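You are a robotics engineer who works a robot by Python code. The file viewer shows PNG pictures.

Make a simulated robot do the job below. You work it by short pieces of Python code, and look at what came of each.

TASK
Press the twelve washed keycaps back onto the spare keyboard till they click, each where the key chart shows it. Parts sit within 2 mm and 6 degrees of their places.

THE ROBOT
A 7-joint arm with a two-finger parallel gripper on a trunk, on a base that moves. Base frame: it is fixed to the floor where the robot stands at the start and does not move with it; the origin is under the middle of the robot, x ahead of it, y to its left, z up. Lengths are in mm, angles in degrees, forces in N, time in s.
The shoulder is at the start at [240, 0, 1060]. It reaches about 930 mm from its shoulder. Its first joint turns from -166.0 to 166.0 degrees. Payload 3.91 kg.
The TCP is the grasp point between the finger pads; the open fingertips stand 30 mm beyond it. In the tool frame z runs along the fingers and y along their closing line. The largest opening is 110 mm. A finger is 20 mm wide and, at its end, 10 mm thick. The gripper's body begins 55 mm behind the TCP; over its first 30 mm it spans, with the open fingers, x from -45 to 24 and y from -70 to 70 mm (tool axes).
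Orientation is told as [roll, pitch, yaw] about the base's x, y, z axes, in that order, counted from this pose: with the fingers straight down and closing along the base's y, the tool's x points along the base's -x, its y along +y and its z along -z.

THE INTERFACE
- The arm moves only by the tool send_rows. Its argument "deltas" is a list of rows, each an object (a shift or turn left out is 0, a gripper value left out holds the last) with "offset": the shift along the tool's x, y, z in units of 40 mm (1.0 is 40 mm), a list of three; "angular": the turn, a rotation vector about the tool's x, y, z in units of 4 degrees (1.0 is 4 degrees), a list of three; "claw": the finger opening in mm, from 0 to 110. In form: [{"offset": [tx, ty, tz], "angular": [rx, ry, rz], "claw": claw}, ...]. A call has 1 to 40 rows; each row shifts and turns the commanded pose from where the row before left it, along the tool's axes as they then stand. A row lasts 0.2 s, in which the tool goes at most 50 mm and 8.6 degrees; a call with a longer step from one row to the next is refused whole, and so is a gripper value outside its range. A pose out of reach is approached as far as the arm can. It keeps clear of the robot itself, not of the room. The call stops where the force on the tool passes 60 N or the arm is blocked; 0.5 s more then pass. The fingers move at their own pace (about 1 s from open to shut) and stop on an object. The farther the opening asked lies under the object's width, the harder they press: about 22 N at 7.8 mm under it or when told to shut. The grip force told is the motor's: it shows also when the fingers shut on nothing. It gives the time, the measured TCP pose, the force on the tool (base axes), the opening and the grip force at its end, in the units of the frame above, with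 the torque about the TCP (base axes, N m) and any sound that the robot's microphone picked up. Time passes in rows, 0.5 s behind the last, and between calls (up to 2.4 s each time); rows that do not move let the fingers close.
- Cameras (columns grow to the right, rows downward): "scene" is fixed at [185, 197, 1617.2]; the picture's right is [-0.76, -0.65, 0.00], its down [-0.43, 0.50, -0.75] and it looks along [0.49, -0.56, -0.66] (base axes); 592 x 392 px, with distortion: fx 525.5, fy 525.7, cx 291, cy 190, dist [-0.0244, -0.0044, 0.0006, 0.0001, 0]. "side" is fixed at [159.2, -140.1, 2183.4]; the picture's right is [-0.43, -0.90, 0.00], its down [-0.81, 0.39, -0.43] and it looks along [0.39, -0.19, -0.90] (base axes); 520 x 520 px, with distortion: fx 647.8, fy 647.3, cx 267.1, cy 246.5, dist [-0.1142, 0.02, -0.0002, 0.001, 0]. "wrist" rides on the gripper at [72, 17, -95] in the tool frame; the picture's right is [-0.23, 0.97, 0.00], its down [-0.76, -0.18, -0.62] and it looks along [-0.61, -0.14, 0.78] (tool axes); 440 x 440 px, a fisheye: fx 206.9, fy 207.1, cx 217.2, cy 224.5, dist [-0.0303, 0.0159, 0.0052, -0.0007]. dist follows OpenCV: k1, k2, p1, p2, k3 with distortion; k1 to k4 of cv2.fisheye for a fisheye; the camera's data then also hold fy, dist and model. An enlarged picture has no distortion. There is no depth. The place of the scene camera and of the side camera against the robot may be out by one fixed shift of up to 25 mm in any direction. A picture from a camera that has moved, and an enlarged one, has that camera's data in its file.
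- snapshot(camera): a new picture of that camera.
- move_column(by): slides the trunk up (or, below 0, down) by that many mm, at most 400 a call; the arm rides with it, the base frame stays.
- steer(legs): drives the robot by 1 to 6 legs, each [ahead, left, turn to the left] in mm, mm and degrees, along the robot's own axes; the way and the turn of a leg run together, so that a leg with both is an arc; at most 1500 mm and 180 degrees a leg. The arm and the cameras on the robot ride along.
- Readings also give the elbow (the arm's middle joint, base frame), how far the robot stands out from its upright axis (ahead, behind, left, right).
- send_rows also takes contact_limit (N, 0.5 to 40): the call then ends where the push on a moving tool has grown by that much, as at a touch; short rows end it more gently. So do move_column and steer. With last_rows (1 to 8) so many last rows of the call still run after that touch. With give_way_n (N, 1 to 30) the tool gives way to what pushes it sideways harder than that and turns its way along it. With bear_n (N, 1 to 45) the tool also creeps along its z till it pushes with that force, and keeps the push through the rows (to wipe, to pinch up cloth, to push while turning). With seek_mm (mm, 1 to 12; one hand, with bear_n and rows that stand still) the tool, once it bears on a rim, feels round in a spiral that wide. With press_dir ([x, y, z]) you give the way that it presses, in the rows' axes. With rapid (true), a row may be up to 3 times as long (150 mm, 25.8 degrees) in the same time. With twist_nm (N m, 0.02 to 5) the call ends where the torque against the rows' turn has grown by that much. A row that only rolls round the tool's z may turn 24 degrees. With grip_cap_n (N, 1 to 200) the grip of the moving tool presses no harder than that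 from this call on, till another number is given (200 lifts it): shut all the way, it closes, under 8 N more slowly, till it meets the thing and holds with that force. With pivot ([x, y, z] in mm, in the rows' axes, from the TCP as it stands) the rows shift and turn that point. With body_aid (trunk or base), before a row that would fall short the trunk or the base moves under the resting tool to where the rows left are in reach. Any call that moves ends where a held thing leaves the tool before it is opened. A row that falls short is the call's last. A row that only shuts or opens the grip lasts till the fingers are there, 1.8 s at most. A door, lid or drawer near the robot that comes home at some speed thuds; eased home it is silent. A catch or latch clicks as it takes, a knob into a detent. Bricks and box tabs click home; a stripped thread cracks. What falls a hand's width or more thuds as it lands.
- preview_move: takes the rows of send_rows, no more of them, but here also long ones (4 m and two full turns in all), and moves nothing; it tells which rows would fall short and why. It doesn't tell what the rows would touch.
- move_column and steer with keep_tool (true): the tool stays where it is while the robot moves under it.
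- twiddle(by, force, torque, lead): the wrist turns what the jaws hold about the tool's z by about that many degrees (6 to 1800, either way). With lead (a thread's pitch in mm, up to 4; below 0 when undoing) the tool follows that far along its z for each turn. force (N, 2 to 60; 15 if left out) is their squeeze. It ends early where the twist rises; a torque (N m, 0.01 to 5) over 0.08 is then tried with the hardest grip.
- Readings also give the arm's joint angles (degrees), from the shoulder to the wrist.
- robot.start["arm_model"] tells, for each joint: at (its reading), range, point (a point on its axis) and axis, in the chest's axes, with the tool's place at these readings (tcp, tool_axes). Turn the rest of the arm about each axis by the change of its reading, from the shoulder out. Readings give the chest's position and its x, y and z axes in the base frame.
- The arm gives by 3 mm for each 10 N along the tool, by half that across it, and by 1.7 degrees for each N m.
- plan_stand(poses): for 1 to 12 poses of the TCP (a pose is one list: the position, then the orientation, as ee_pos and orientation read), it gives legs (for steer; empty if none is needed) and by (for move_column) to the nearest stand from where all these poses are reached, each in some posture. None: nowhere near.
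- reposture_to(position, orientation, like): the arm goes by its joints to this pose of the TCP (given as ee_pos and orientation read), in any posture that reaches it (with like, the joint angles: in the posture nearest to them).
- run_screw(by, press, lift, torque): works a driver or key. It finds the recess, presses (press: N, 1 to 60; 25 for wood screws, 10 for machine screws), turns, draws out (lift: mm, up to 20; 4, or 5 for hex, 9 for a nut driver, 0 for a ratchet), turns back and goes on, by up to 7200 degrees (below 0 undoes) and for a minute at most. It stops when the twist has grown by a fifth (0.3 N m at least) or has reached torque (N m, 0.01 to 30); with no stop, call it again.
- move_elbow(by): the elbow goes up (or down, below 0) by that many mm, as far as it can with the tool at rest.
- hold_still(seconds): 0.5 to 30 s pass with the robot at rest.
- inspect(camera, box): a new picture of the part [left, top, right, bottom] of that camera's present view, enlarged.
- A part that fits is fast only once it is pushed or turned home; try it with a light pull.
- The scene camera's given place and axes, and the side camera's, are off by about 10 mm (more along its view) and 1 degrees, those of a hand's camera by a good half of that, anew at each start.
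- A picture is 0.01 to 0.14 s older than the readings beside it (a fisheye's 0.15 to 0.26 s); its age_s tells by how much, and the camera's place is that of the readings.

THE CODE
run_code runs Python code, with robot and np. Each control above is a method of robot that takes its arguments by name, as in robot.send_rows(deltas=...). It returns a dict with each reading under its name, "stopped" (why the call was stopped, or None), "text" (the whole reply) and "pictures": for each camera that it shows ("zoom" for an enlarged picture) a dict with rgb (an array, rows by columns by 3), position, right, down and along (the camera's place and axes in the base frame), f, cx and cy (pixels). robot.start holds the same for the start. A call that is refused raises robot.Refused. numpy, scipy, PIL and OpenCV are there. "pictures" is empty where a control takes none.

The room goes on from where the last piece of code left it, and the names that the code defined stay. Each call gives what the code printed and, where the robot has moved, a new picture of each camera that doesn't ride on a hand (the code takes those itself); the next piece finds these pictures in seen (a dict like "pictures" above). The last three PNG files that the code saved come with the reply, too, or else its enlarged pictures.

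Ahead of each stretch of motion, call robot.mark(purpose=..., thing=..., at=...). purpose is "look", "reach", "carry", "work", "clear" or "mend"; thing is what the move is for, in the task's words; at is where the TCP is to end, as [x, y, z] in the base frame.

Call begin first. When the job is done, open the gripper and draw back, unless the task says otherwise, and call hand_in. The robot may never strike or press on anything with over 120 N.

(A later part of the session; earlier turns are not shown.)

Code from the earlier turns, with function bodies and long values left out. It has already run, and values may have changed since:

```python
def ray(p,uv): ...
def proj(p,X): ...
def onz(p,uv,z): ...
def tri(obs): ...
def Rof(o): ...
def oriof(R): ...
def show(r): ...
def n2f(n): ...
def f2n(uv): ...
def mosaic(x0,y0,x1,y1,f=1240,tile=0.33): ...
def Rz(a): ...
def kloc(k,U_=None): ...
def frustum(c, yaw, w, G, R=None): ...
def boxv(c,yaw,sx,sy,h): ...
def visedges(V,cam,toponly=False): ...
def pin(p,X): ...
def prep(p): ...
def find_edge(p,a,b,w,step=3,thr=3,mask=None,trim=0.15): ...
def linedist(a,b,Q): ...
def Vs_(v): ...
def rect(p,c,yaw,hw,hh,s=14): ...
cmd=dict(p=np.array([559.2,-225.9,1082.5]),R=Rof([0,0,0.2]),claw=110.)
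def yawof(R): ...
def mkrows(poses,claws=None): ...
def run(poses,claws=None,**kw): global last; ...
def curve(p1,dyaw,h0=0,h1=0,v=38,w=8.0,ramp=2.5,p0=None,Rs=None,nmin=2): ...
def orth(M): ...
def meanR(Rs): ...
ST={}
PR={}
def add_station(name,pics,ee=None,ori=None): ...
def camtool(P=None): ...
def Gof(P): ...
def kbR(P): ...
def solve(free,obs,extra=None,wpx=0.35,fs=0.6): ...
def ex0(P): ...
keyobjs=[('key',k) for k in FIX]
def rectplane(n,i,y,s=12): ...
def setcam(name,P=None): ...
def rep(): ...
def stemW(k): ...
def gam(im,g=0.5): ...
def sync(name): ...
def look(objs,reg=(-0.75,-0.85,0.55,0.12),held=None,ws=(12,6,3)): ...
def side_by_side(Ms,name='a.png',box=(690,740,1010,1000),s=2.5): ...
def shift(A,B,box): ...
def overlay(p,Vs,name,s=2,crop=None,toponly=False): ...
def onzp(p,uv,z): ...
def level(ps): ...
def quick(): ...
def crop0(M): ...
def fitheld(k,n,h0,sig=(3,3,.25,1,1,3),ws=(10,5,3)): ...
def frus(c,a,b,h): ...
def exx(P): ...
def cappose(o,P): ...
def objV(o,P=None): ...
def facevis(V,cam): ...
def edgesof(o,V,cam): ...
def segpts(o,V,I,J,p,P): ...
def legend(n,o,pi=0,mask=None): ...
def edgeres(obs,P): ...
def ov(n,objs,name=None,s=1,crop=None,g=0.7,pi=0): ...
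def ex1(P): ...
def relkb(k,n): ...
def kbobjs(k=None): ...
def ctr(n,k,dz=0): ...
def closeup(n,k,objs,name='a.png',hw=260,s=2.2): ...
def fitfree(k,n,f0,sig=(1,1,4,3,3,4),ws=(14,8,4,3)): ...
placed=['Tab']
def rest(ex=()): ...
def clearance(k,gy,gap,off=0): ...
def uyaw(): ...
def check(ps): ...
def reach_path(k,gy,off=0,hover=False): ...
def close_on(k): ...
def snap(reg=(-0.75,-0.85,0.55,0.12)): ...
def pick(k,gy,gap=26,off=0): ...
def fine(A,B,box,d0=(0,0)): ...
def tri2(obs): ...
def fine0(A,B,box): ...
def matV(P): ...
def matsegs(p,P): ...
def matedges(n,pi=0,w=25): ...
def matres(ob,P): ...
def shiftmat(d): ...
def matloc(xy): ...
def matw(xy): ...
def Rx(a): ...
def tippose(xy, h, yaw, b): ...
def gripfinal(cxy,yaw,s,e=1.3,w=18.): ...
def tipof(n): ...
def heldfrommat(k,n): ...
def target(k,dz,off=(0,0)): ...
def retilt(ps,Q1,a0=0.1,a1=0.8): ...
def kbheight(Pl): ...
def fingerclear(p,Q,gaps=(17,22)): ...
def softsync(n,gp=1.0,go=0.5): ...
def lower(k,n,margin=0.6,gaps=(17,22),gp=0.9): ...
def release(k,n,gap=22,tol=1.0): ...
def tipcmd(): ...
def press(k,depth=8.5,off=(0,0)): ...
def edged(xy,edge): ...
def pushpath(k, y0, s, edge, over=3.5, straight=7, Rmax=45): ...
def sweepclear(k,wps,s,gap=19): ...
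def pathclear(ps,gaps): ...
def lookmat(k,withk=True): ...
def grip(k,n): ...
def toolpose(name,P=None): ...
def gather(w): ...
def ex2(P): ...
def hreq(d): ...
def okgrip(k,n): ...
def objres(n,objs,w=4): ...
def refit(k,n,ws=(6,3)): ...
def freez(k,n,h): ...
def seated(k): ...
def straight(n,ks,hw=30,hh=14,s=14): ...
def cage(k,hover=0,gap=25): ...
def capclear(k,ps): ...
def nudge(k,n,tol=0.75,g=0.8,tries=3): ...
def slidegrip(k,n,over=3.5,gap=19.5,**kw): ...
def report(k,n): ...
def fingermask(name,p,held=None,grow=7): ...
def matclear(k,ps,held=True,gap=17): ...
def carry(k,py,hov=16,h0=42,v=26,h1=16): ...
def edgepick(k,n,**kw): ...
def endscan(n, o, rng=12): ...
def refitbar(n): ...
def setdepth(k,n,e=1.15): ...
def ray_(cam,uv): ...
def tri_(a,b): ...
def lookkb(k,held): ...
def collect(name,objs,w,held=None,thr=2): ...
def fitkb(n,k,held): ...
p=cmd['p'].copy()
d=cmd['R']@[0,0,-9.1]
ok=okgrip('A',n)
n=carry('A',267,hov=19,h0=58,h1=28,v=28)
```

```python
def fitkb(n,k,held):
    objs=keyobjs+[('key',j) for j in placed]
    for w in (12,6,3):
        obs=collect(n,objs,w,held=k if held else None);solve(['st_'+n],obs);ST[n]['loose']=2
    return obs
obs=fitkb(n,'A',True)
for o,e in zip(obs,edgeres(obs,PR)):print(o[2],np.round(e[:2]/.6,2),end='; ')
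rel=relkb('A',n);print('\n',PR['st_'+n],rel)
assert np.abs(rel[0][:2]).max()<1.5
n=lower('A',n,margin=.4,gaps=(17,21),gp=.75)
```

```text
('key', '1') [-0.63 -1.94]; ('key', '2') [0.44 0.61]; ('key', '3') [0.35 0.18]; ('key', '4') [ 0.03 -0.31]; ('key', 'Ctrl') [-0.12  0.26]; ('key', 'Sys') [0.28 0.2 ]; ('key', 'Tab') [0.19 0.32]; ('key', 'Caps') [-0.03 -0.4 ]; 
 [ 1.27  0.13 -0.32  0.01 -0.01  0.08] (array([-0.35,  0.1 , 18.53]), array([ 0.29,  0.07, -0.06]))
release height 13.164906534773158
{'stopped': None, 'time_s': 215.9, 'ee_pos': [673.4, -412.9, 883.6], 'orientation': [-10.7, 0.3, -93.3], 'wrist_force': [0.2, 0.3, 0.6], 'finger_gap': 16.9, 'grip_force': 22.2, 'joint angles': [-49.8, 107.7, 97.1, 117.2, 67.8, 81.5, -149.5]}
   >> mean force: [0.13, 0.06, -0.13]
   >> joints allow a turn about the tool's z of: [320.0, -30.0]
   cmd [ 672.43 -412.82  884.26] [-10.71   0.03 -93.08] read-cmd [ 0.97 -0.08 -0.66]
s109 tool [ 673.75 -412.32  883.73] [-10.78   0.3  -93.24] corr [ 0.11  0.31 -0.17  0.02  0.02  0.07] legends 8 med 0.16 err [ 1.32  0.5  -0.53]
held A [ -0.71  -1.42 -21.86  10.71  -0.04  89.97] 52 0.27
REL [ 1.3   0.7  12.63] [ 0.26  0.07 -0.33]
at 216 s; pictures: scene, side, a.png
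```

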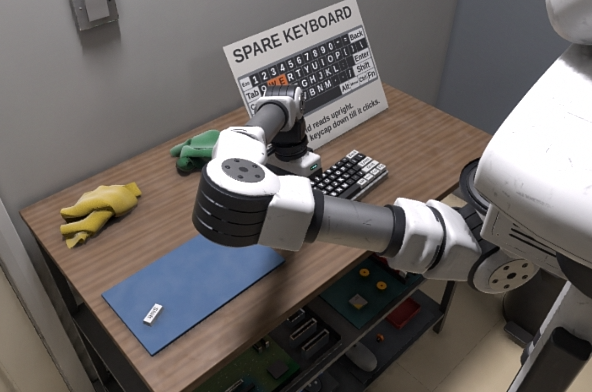

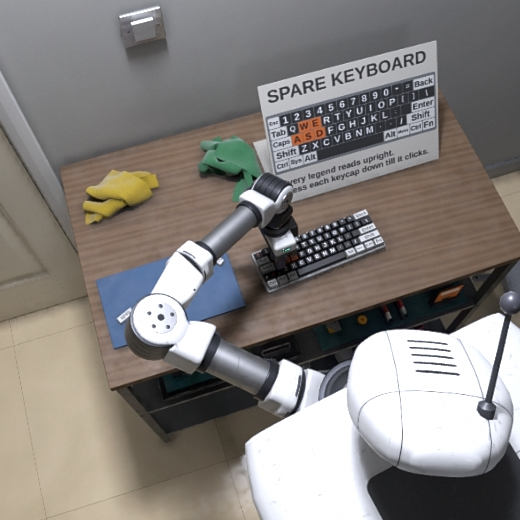

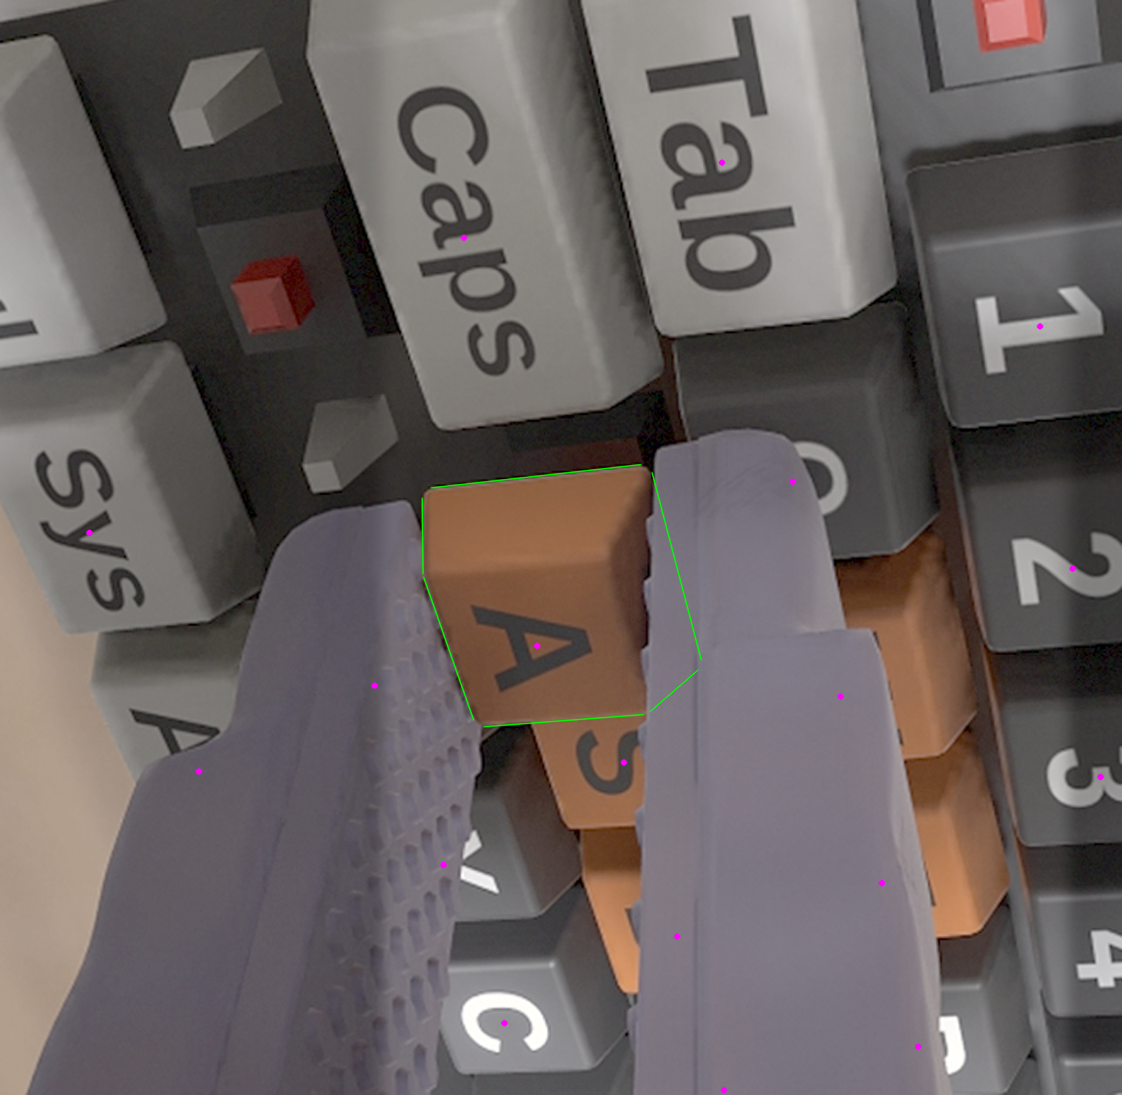

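```python
n=nudge('A',n,tol=.65,g=.6)
n=release('A',n,gap=21,tol=.72);print(seated('A'))
```

```text
{'stopped': None, 'time_s': 216.6, 'ee_pos': [671.8, -412.6, 883.4], 'orientation': [-10.7, 0.3, -93.3], 'wrist_force': [-0.7, -0.7, 0.4], 'finger_gap': 16.9, 'grip_force': 22.2, 'joint angles': [-49.7, 107.7, 97.1, 117.4, 67.8, 81.4, -149.7]}
   >> mean force: [-0.09, -0.22, 0.12]
   >> joints allow a turn about the tool's z of: [320.0, -30.0]
   cmd [ 671.63 -413.19  884.26] [-10.71   0.03 -93.08] read-cmd [ 0.17  0.59 -0.86]
s110 tool [ 672.72 -413.2   883.75] [-10.74   0.33 -93.22] corr [ 1.2  -0.21 -0.35 -0.   -0.01  0.07] legends 8 med 0.19 err [ 0.29 -0.39 -0.51]
held A [ -0.7   -1.45 -21.86  10.72  -0.06  89.82] 53 0.26
REL [ 0.29 -0.25 12.65] [ 0.28  0.02 -0.46]
{'stopped': None, 'time_s': 217.6, 'ee_pos': [671.6, -412.5, 883.5], 'orientation': [-10.4, 0.0, -93.4], 'wrist_force': [-0.1, 0.8, 0.5], 'finger_gap': 20.8, 'grip_force': 0.0, 'joint angles': [-50.1, 107.7, 96.9, 117.7, 67.9, 81.0, -149.7]}
   >> mean force: [-0.14, 0.14, 0.29]
   >> joints allow a turn about the tool's z of: [320.0, -30.0]
   cmd [ 672.43 -412.82  884.26] [-10.71   0.03 -93.08] read-cmd [-0.83  0.32 -0.76]
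s111 tool [ 672.44 -413.15  883.98] [-10.43  -0.07 -93.23] corr [ 0.74 -0.58  0.07 -0.01 -0.01  0.04] legends 9 med 0.14 err [ 0.01 -0.33 -0.28]
free A [ 0.08 -0.01  1.   -0.12  0.49  0.04] 46 0.2
True
at 218 s; pictures: scene, side, a.png
```

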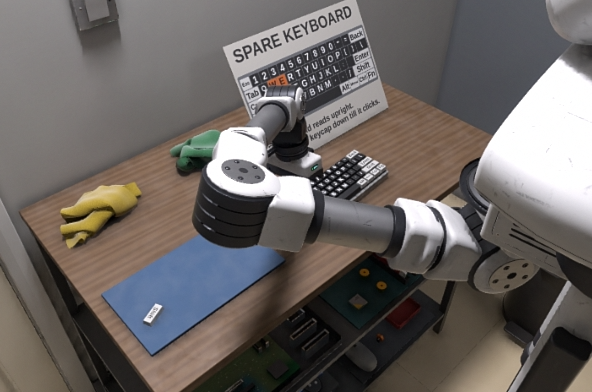

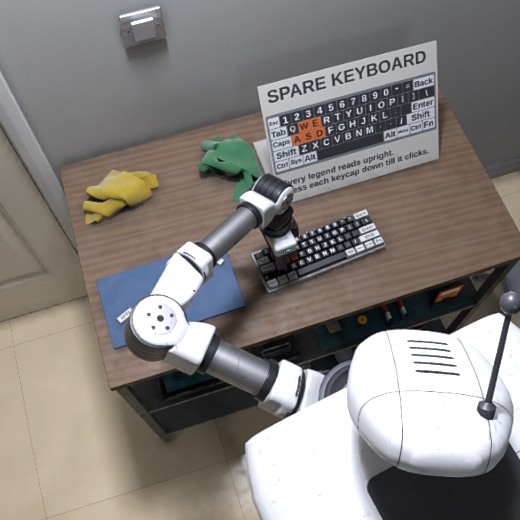

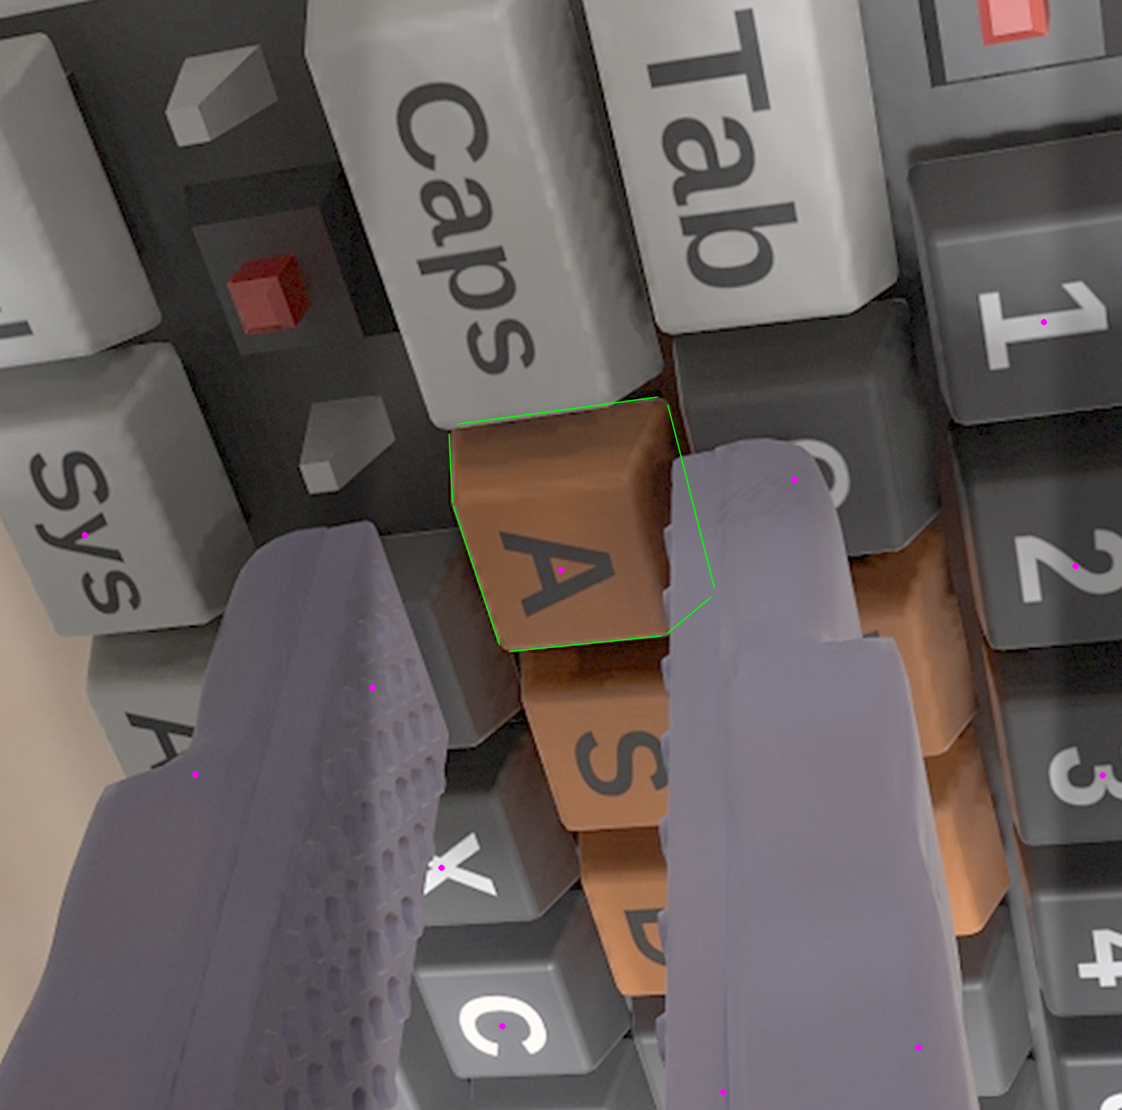

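```python
assert seated('A'); softsync(n,.5,.3); n=press('A',depth=8)
closeup(n,'A',keyobjs,name='b.png',hw=330,s=1.2)
assert 'A' in placed
n=cage('Shift')
```

```text
{'stopped': None, 'time_s': 220.1, 'ee_pos': [665.1, -410.9, 880.4], 'orientation': [0.1, 0.1, -93.0], 'wrist_force': [-0.6, 2.1, 19.6], 'finger_gap': 0.0, 'grip_force': 16.9, 'joint angles': [-53.8, 109.2, 95.9, 125.9, 77.6, 74.3, -156.1]}
   >> joints allow a turn about the tool's z of: [330.0, -20.0]
   >> heard: snap
   cmd [ 667.09 -411.82  872.6 ] [  0.     0.   -92.94] read-cmd [-1.99  0.92  7.8 ]
s112 tool [ 666.05 -411.58  880.5 ] [  0.09   0.08 -93.07] corr [ 0.22 -0.3  -0.13 -0.01 -0.   -0.02] legends 11 med 0.1 err [-1.04  0.24  7.9 ]
tip rel [-1.    0.23 -0.1 ]
PLACED ['Tab', 'E', 'W', 'Caps', 'D', 'S', 'Space', 'Back', 'Enter', 'A']
keyboard clearance 8.683819534654864 21
{'stopped': None, 'time_s': 224.5, 'ee_pos': [701.9, -63.3, 863.0], 'orientation': [11.0, 0.0, -72.7], 'wrist_force': [-0.3, -0.6, 0.2], 'finger_gap': 25.1, 'grip_force': 0.0, 'joint angles': [-89.5, 103.7, 99.3, 109.1, 86.4, 67.9, -126.5]}
   >> mean force: [0.05, -0.02, -0.02]
   >> joints allow a turn about the tool's z of: [300.0, -40.0]
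   cmd [701.69 -61.74 863.66] [ 11.     0.   -72.55] read-cmd [ 0.21 -1.56 -0.66]
s113 tool [701.71 -62.38 863.13] [ 10.97  -0.05 -72.6 ] corr [-0.4   0.82  0.25  0.   -0.04  0.07] n 93 0.46 mat 64 0.6 err [ 0.03 -0.64 -0.53]
   tip on mat [-22.58 104.88] h 5.67
refit Shift [707.18 -60.01 197.45] -> [707.26 -59.99 197.31] 92 0.26 legend
   cap in tool [ -0.64   0.88 -27.04 -10.97   0.05 -90.09]
at 225 s; pictures: scene, side, b.png, a.png
```

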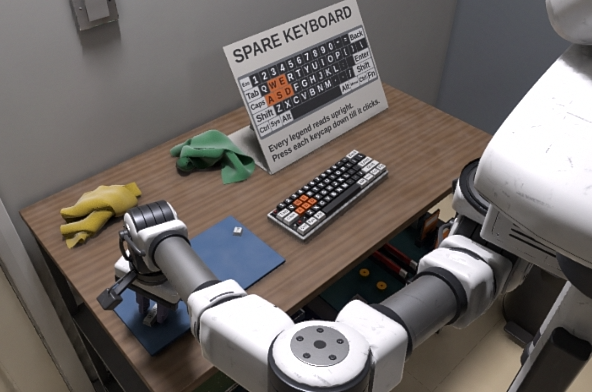

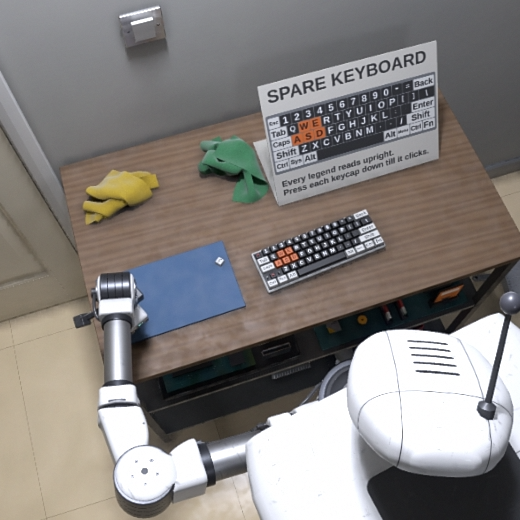

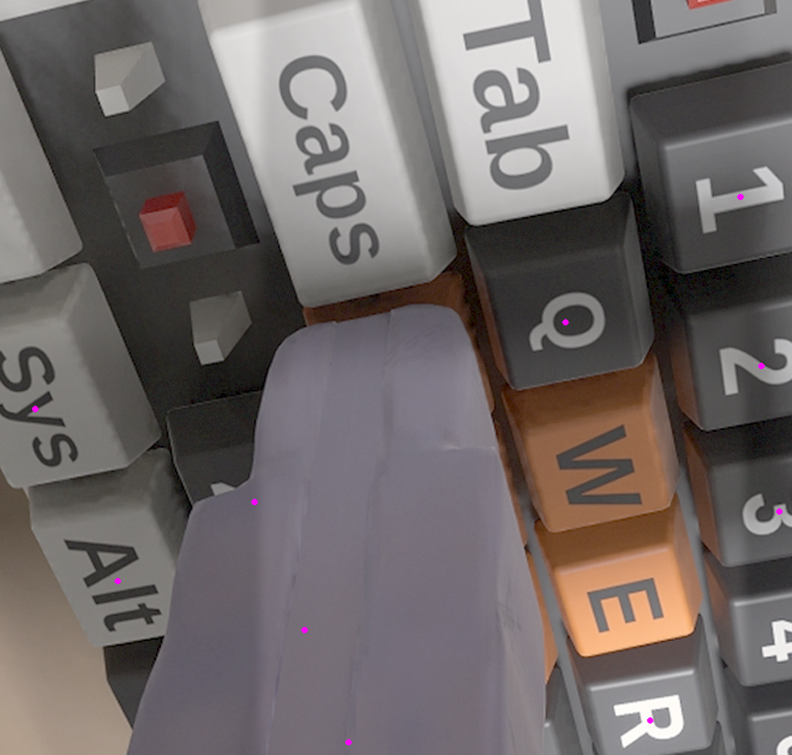

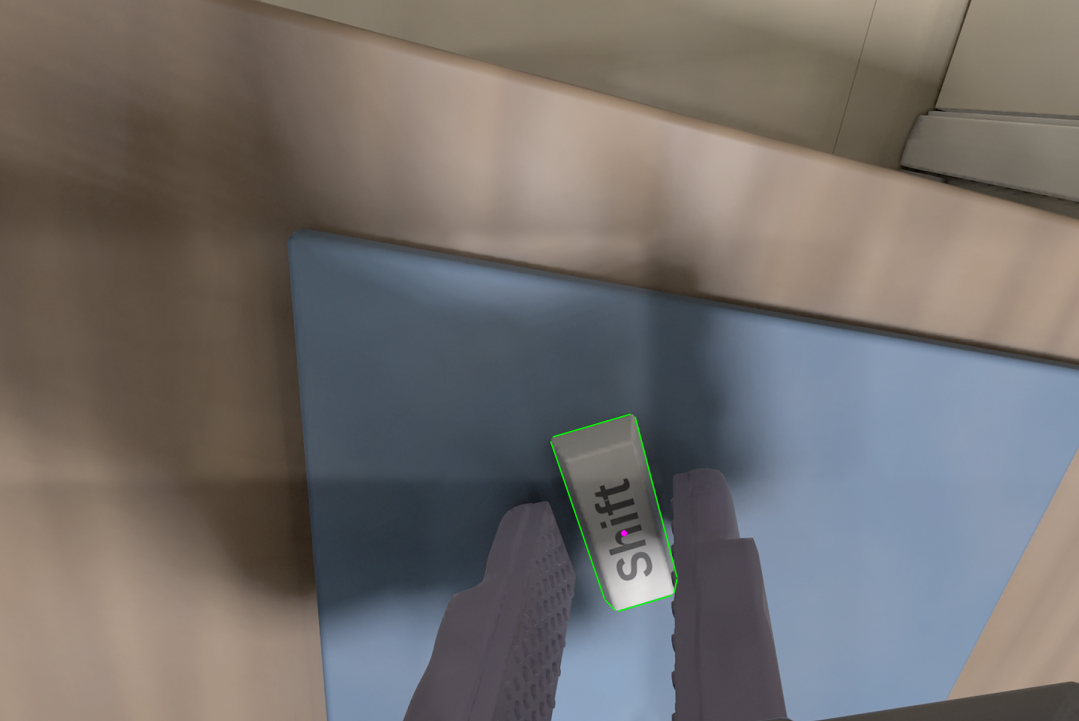

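```python
n=slidegrip('Shift',n,Rmax=25)
ok=okgrip('Shift',n);print(ok)
if ok:nG=grip('Shift',n)
```

```text
{'stopped': None, 'time_s': 227.6, 'ee_pos': [643.8, -55.9, 859.0], 'orientation': [11.2, 0.2, -96.8], 'wrist_force': [-0.1, -0.8, -0.5], 'finger_gap': 18.7, 'grip_force': 0.0, 'joint angles': [-100.1, 101.3, 97.2, 115.5, 84.2, 67.7, -97.3]}
   >> mean force: [-0.37, -0.19, 0.39]
   >> joints allow a turn about the tool's z of: [270.0, -70.0]
   cmd [644.68 -54.84 857.86] [ 11.    0.  -96.7] read-cmd [-0.88 -1.06  1.14]
s114 tool [643.61 -54.49 858.6 ] [ 11.08   0.13 -96.8 ] corr [-0.37  0.76 -0.13  0.02  0.01  0.03] n 1 0.0 mat 24 0.22 err [-1.08  0.35  0.74]
   tip on mat [-80.66 103.68] h 1.15
refit Shift [649.76 -56.12 173.3 ] -> [650.39 -55.84 173.85] 39 0.14 NO legend
   edge distance: tip 4.34 cap 5.43 e 0.53 cap in tool [  0.59   2.57 -22.77 -11.08  -0.13 -89.35]
False
at 228 s; pictures: scene, side, b.png
```

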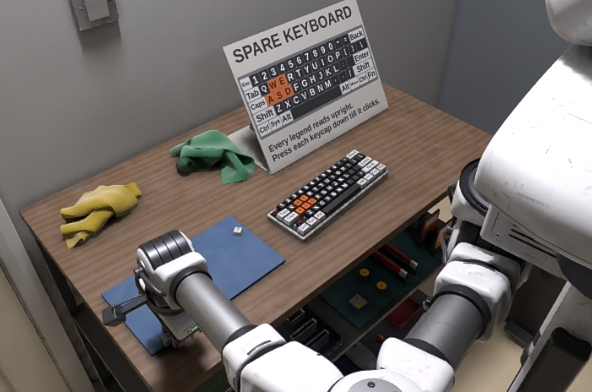

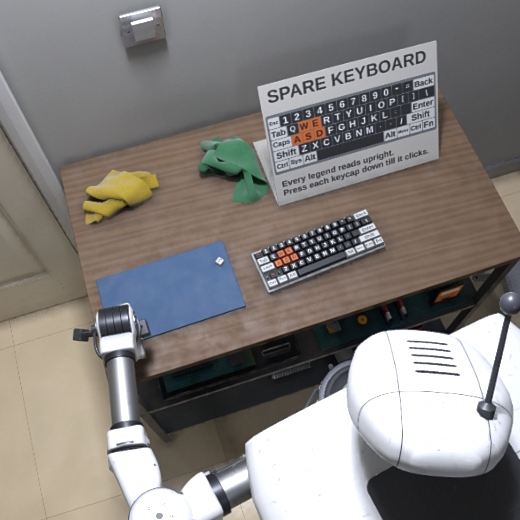

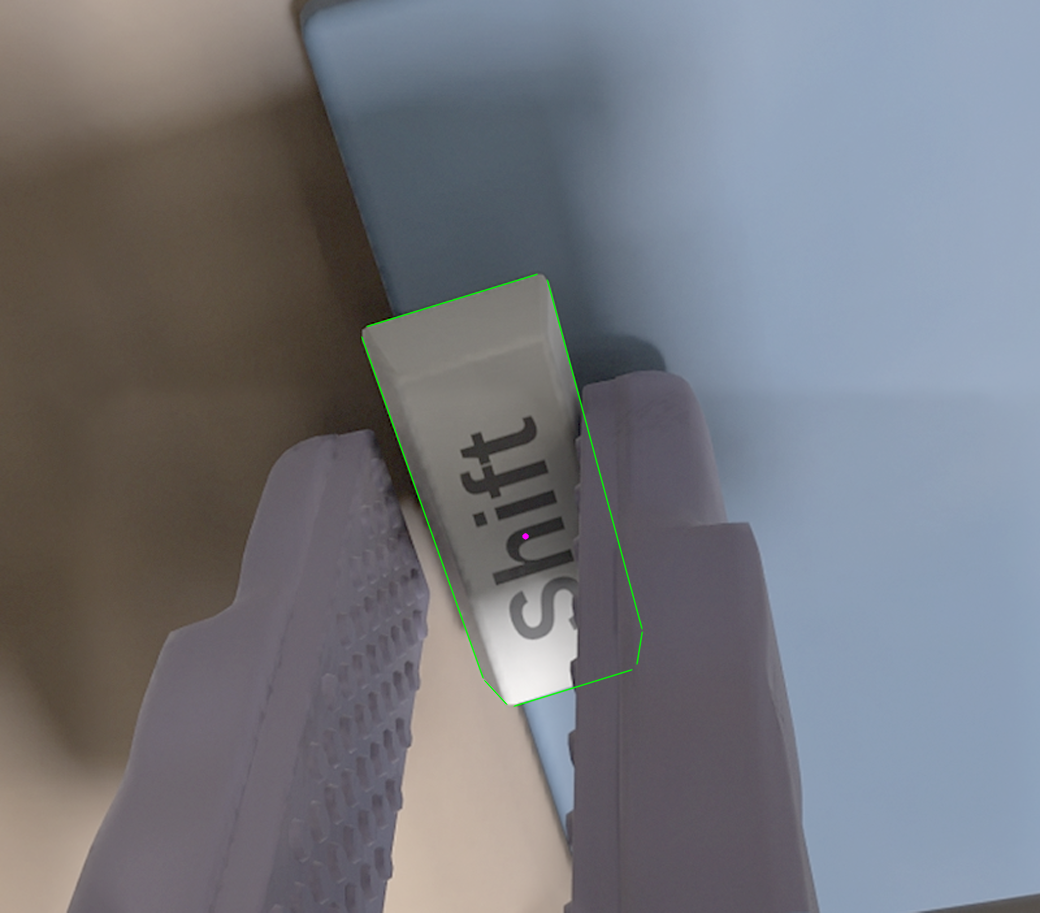

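```python
hE=PR['h_Enter'].copy();hB=PR['h_Back'].copy()
for k_,n_ in(('Back','s83'),('Enter','s93'),('Shift',n)):
    h=heldfrommat(k_,n_);print(k_,h)
    fitheld(k_,n_,h,sig=(3,3,3,.1,.1,1.5),ws=(4,3))
PR['h_Enter']=hE;PR['h_Back']=hB
```

```text
Back [ -1.08   2.73 -22.01 -10.91   0.09 -90.  ]
held Back [ -0.61   2.47 -23.11 -10.9    0.09 -90.11] 58 0.21
Enter [  2.46   2.58 -22.55 -11.23  -0.06 -90.03]
held Enter [  2.71   2.43 -23.13 -11.22  -0.06 -90.07] 55 0.19
Shift [  0.59   2.57 -22.77 -11.08  -0.13 -89.35]
held Shift [  0.73   2.46 -23.12 -11.08  -0.12 -89.4 ] 52 0.23
at 228 s; pictures: none, as the robot has not moved
```

```python
nG=grip('Shift',n)
h=PR['h_Shift'].copy();fitheld('Shift',nG,h,sig=(3,3,3,.3,.3,1.5),ws=(4,3));PR['h_Shift']=h
fitheld('Enter','s94',hE,sig=(3,3,3,.3,.3,1.5),ws=(4,3));PR['h_Enter']=hE
```

```text
{'stopped': None, 'time_s': 228.6, 'ee_pos': [643.9, -55.9, 858.9], 'orientation': [11.2, 0.2, -96.8], 'wrist_force': [-1.0, -0.4, 0.0], 'finger_gap': 16.6, 'grip_force': 21.8, 'joint angles': [-100.1, 101.3, 97.2, 115.5, 84.2, 67.7, -97.3]}
   >> mean force: [0.0, -0.01, 0.13]
   >> joints allow a turn about the tool's z of: [270.0, -70.0]
   cmd [644.68 -54.84 857.86] [ 11.    0.  -96.7] read-cmd [-0.78 -1.06  1.04]
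held Shift [  0.7    1.66 -22.58 -10.66   0.   -90.16] 44 0.48
held Shift [  0.82   1.6  -22.84 -10.63   0.03 -90.23] 44 0.46
held Enter [  2.49   1.54 -22.39 -10.86  -0.35 -90.64] 41 0.11
at 229 s; pictures: scene, side, c.png
```

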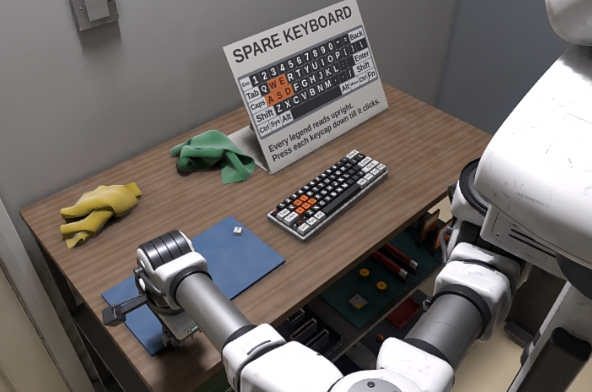

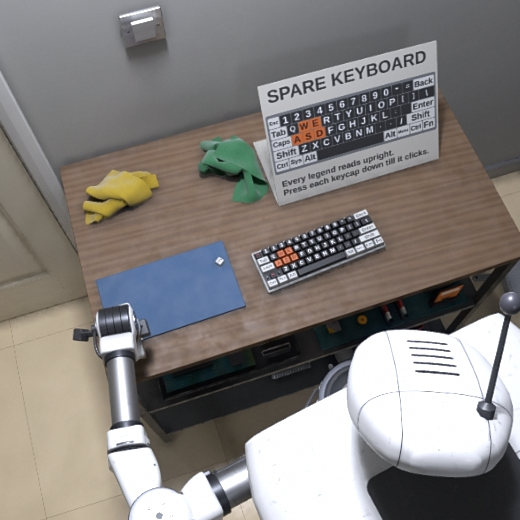

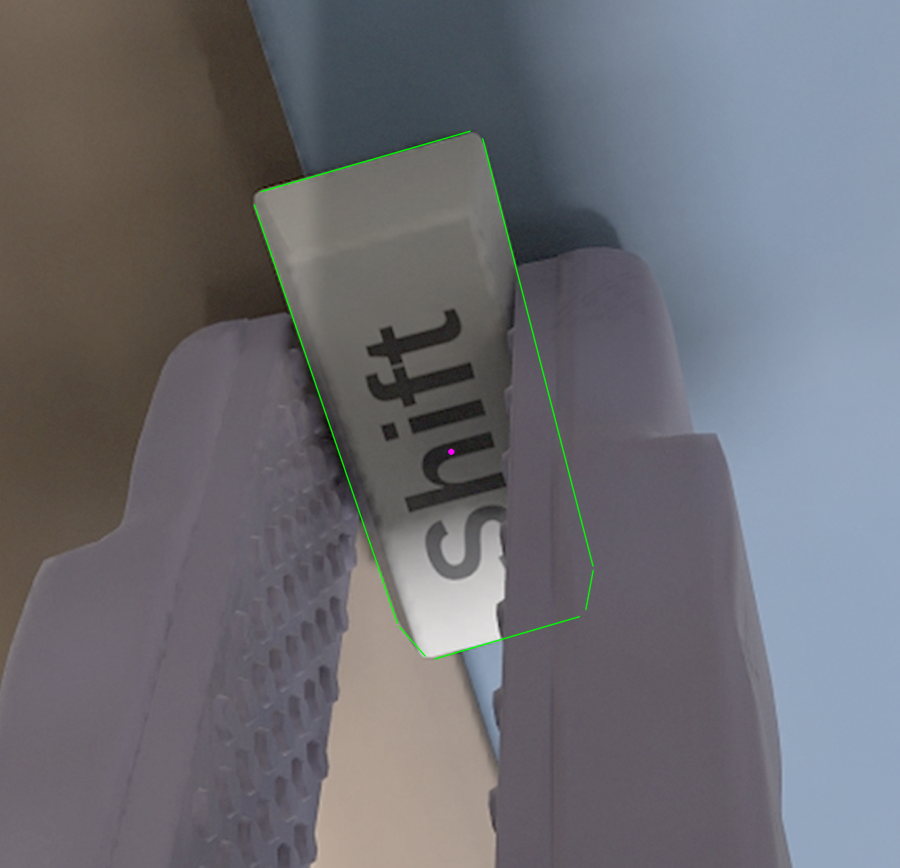

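```python
softsync(n,.5,.3)
n=carry('Shift',87,hov=19,h0=58,h1=28,v=28)
```

```text
clearances (np.float64(7.272135233330595), np.float64(9.59876429357751), np.float64(68.99760459733868)) 30
{'stopped': None, 'time_s': 234.7, 'ee_pos': [653.4, -391.7, 891.9], 'orientation': [10.6, 0.0, 86.9], 'wrist_force': [-0.3, 0.0, 0.3], 'finger_gap': 16.5, 'grip_force': 22.6, 'joint angles': [-55.3, 95.0, 87.5, 121.4, 75.0, 94.4, 26.7]}
   >> mean force: [-0.08, -0.18, 0.0]
   >> joints allow a turn about the tool's z of: [140.0, -210.0]
   cmd [ 654.65 -390.19  890.78] [10.66 -0.   87.22] read-cmd [-1.25 -1.51  1.12]
s116 tool [ 654.08 -391.52  891.91] [10.61 -0.   86.94] corr [ 0.15 -0.26 -0.26 -0.03  0.03  0.02] legends 20 med 0.25 err [-0.57 -1.33  1.13]
held Shift [  0.67   1.65 -22.58 -10.57   0.12 -90.13] 45 0.52
REL [-0.48 -1.36 20.12] [-0.11  0.04 -0.25]
slip in hand [-0.03 -0.   -0.    0.09  0.11  0.03]
at 235 s; pictures: scene, side, a.png
```

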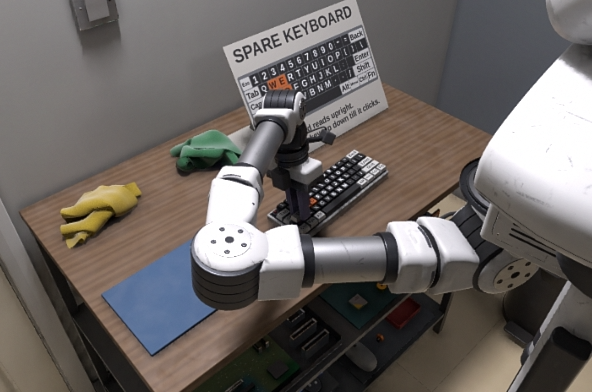

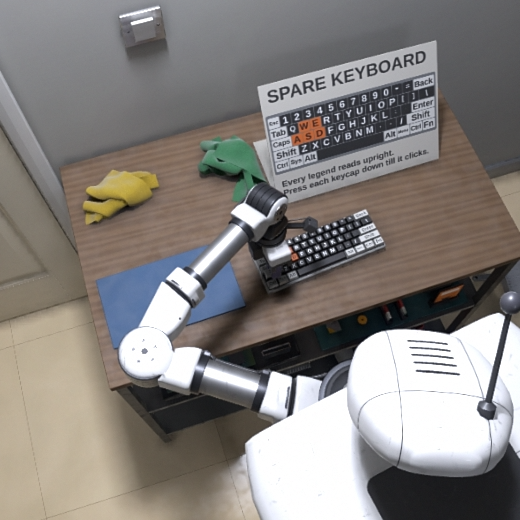

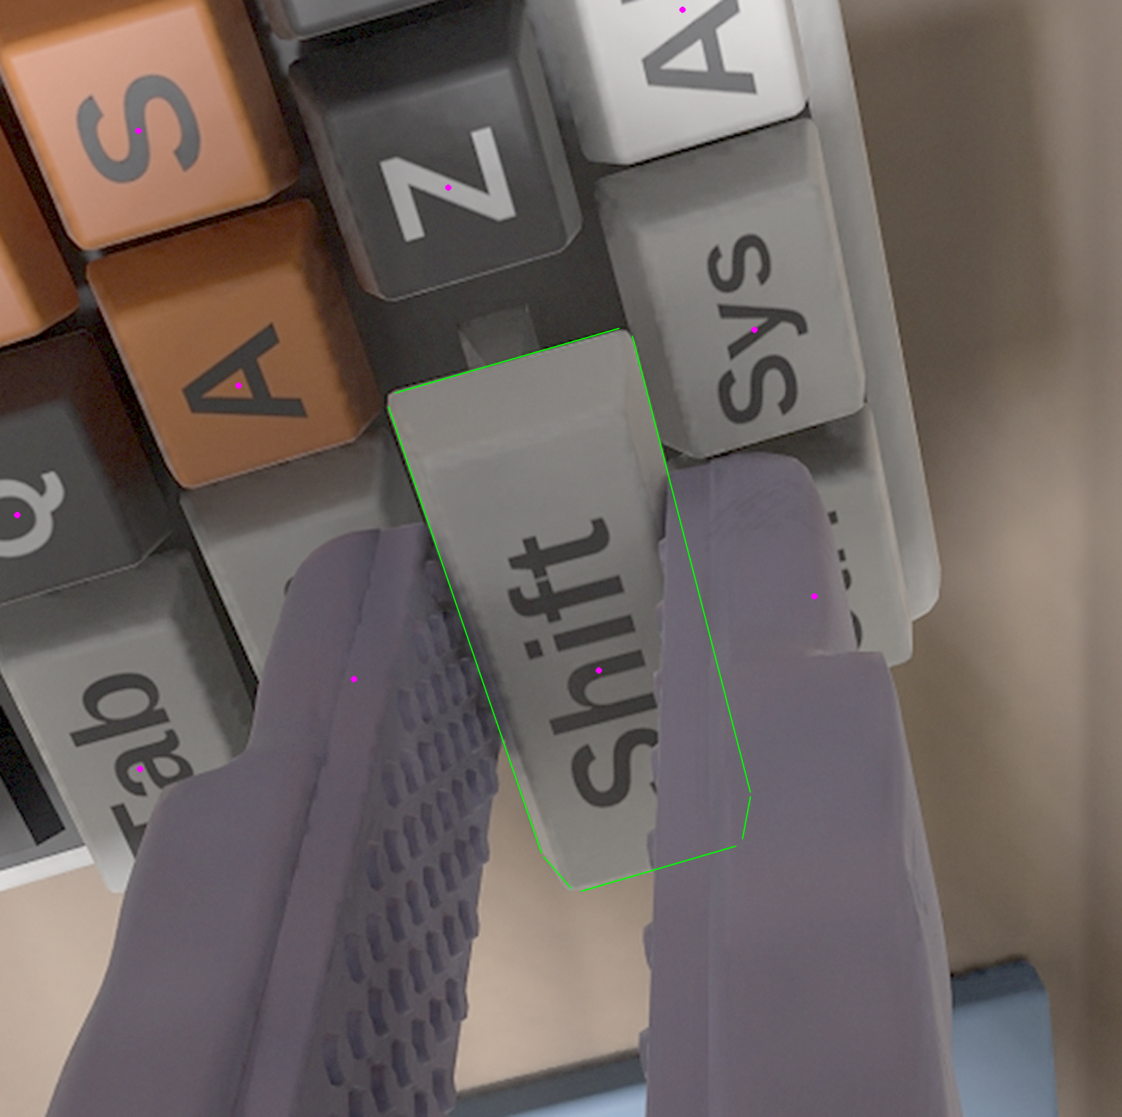

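```python
fitheld('Shift',n,PR['h_Shift'].copy(),sig=(3,1,.4,.4,.4,1.5),ws=(4,3))
n=lower('Shift',n,margin=.4,gaps=(17,21),gp=.7)
n=nudge('Shift',n,tol=.65,g=.6)
rel=relkb('Shift',n)
if np.abs(rel[0][:2]).max()<.72 and rel[0][2]<13.6:
    n=release('Shift',n,gap=21,tol=.72);print(seated('Shift'))
```

```text
held Shift [  0.69   1.64 -22.62 -10.51   0.19 -90.14] 45 0.53
release height 12.430042073523554
{'stopped': None, 'time_s': 236.1, 'ee_pos': [655.5, -389.7, 883.8], 'orientation': [10.6, 0.0, 87.0], 'wrist_force': [0.9, -0.7, -0.5], 'finger_gap': 16.5, 'grip_force': 22.1, 'joint angles': [-55.6, 94.4, 88.5, 121.4, 76.0, 93.9, 27.1]}
   >> mean force: [0.39, -0.1, 0.33]
   >> joints allow a turn about the tool's z of: [140.0, -210.0]
   cmd [ 654.58 -390.25  884.27] [10.51 -0.19 87.19] read-cmd [ 0.92  0.55 -0.47]
s117 tool [ 654.99 -389.33  884.14] [10.53 -0.03 87.01] corr [-0.04  0.48  0.22  0.    0.02  0.  ] legends 18 med 0.33 err [ 0.41  0.91 -0.13]
held Shift [  0.71   1.62 -22.62 -10.44   0.22 -90.17] 45 0.45
REL [ 0.37  0.92 12.3 ] [-0.19  0.09 -0.22]
{'stopped': None, 'time_s': 236.8, 'ee_pos': [655.5, -389.6, 883.9], 'orientation': [10.6, 0.0, 87.0], 'wrist_force': [0.1, -0.2, 0.5], 'finger_gap': 16.5, 'grip_force': 22.1, 'joint angles': [-55.6, 94.5, 88.5, 121.4, 76.0, 93.9, 27.1]}
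   >> mean force: [-0.07, 0.04, -0.07]
   >> joints allow a turn about the tool's z of: [140.0, -210.0]
   cmd [ 654.33 -390.79  884.27] [10.51 -0.19 87.19] read-cmd [ 1.17  1.19 -0.37]
s118 tool [ 654.94 -389.24  884.24] [10.54 -0.05 87.01] corr [-0.13  0.51  0.22  0.01  0.03  0.  ] legends 18 med 0.28 err [ 0.37  1.   -0.03]
held Shift [  0.71   1.62 -22.62 -10.37   0.24 -90.13] 45 0.4
REL [ 0.32  1.01 12.41] [-0.19  0.17 -0.17]
{'stopped': None, 'time_s': 237.5, 'ee_pos': [655.5, -389.6, 883.9], 'orientation': [10.6, 0.0, 87.0], 'wrist_force': [0.0, -0.7, 0.5], 'finger_gap': 16.5, 'grip_force': 21.7, 'joint angles': [-55.6, 94.5, 88.5, 121.4, 76.0, 93.9, 27.1]}
   >> mean force: [0.27, -0.09, -0.26]
   >> joints allow a turn about the tool's z of: [140.0, -210.0]
   cmd [ 654.36 -390.84  884.27] [10.51 -0.19 87.19] read-cmd [ 1.14  1.24 -0.37]
s119 tool [ 654.95 -389.25  884.24] [10.54 -0.04 87.01] corr [-0.13  0.5   0.22  0.01  0.03  0.  ] legends 18 med 0.29 err [ 0.37  1.   -0.03]
held Shift [  0.71   1.61 -22.61 -10.3    0.26 -90.14] 45 0.41
REL [ 0.34  1.   12.4 ] [-0.21  0.24 -0.18]
{'stopped': None, 'time_s': 238.4, 'ee_pos': [655.0, -390.8, 883.4], 'orientation': [10.6, 0.0, 87.0], 'wrist_force': [-0.3, 0.3, 0.3], 'finger_gap': 16.5, 'grip_force': 21.2, 'joint angles': [-55.4, 94.5, 88.5, 121.5, 75.9, 93.8, 26.9]}
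   >> mean force: [0.69, -0.15, -0.39]
   >> joints allow a turn about the tool's z of: [140.0, -210.0]
   cmd [ 654.35 -390.84  884.27] [10.51 -0.19 87.19] read-cmd [ 0.65  0.04 -0.87]
s120 tool [ 654.84 -390.76  884.19] [10.6  -0.02 87.02] corr [-0.   -0.31  0.52 -0.02  0.01 -0.  ] legends 18 med 0.31 err [ 0.26 -0.51 -0.08]
held Shift [  0.72   1.6  -22.61 -10.24   0.27 -90.14] 45 0.38
REL [ 0.29 -0.51 12.37] [-0.25  0.37 -0.18]
{'stopped': None, 'time_s': 239.4, 'ee_pos': [655.1, -390.8, 883.4], 'orientation': [10.6, 0.0, 87.4], 'wrist_force': [-0.2, 0.0, -0.2], 'finger_gap': 20.8, 'grip_force': 0.0, 'joint angles': [-55.5, 94.5, 88.5, 121.5, 75.9, 93.8, 26.6]}
   >> mean force: [-0.2, -0.08, 0.2]
   >> joints allow a turn about the tool's z of: [140.0, -210.0]
   cmd [ 654.58 -390.25  884.27] [10.51 -0.19 87.19] read-cmd [ 0.52 -0.55 -0.87]
s121 tool [ 654.64 -390.4   884.1 ] [10.6   0.01 87.34] corr [-0.44  0.13  0.21  0.01  0.01  0.03] legends 18 med 0.29 err [ 0.06 -0.15 -0.17]
free Shift [ 0.   -0.01  0.47 -0.06 -0.01  0.07] 6 0.09
True
at 239 s; pictures: scene, side, a.png
```

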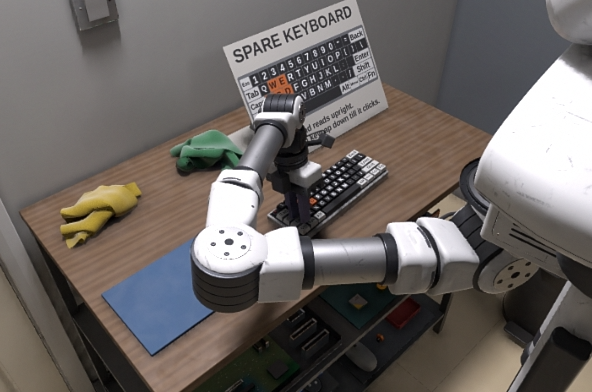

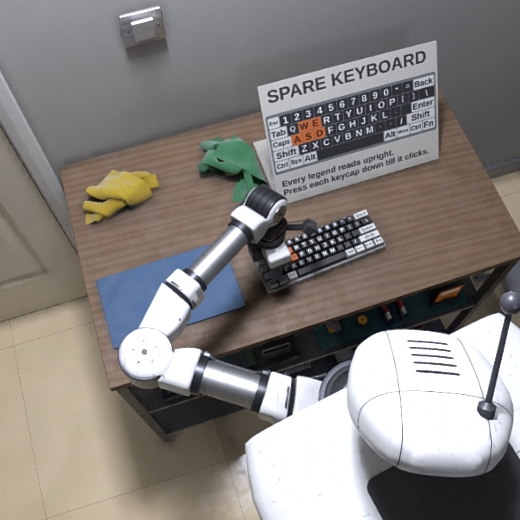

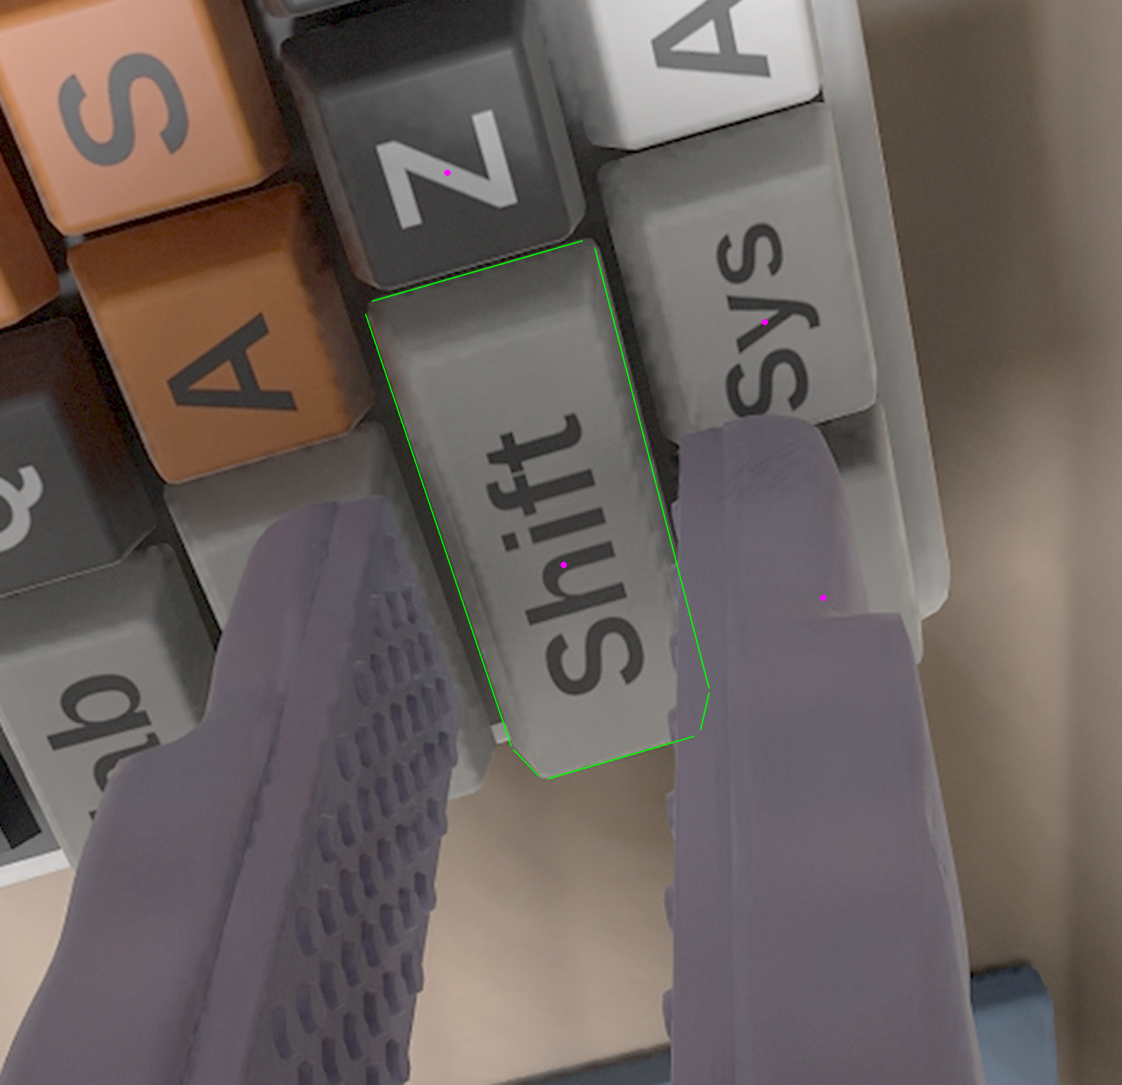

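```python
assert seated('Shift'); softsync(n,.5,.3); n=press('Shift',depth=8)
closeup(n,'Shift',keyobjs,name='b.png',hw=330,s=1.2)
assert 'Shift' in placed
nShift=n
n=cage('Esc')
```

```text
{'stopped': None, 'time_s': 241.9, 'ee_pos': [648.9, -388.8, 879.7], 'orientation': [-0.2, -0.1, 87.4], 'wrist_force': [-1.1, 0.7, 20.5], 'finger_gap': 0.1, 'grip_force': 17.4, 'joint angles': [-59.5, 94.8, 88.2, 129.6, 85.1, 88.3, 22.7]}
   >> joints allow a turn about the tool's z of: [150.0, -200.0]
   >> heard: snap
   cmd [ 648.79 -389.2   872.6 ] [ 0.    0.   87.06] read-cmd [0.11 0.4  7.1 ]
s122 tool [ 648.37 -389.07  880.49] [-0.08 -0.01 87.31] corr [-0.03  0.12  0.23 -0.04  0.08 -0.02] legends 21 med 0.21 err [-0.42  0.13  7.89]
tip rel [-0.38  0.12 -0.1 ]
PLACED ['Tab', 'E', 'W', 'Caps', 'D', 'S', 'Space', 'Back', 'Enter', 'A', 'Shift']
keyboard clearance 9.215522362502272 17
{'stopped': None, 'time_s': 245.4, 'ee_pos': [739.9, -305.4, 863.1], 'orientation': [11.1, 0.2, 30.6], 'wrist_force': [0.2, -0.2, -0.1], 'finger_gap': 25.1, 'grip_force': 0.0, 'joint angles': [-55.7, 96.2, 94.0, 108.2, 86.5, 95.3, 97.4]}
   >> mean force: [-0.03, 0.25, 0.09]
   >> joints allow a turn about the tool's z of: [70.0, -270.0]
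   cmd [ 739.17 -303.77  863.66] [11.   0.  30.6] read-cmd [ 0.73 -1.63 -0.56]
s123 tool [ 740.72 -305.34  863.39] [11.05  0.21 30.64] corr [ 1.3   0.2   0.53  0.   -0.02 -0.  ] n 52 0.43 mat 22 0.43 err [ 1.54 -1.57 -0.27]
   tip on mat [  35.64 -129.66] h 5.94
refit Esc [ 736.24 -298.81 -149.4 ] -> [ 736.16 -298.79 -149.67] 75 0.17 legend
   cap in tool [ -0.49   2.7  -27.68 -11.05  -0.21 179.69]
at 245 s; pictures: scene, side, b.png, a.png
```

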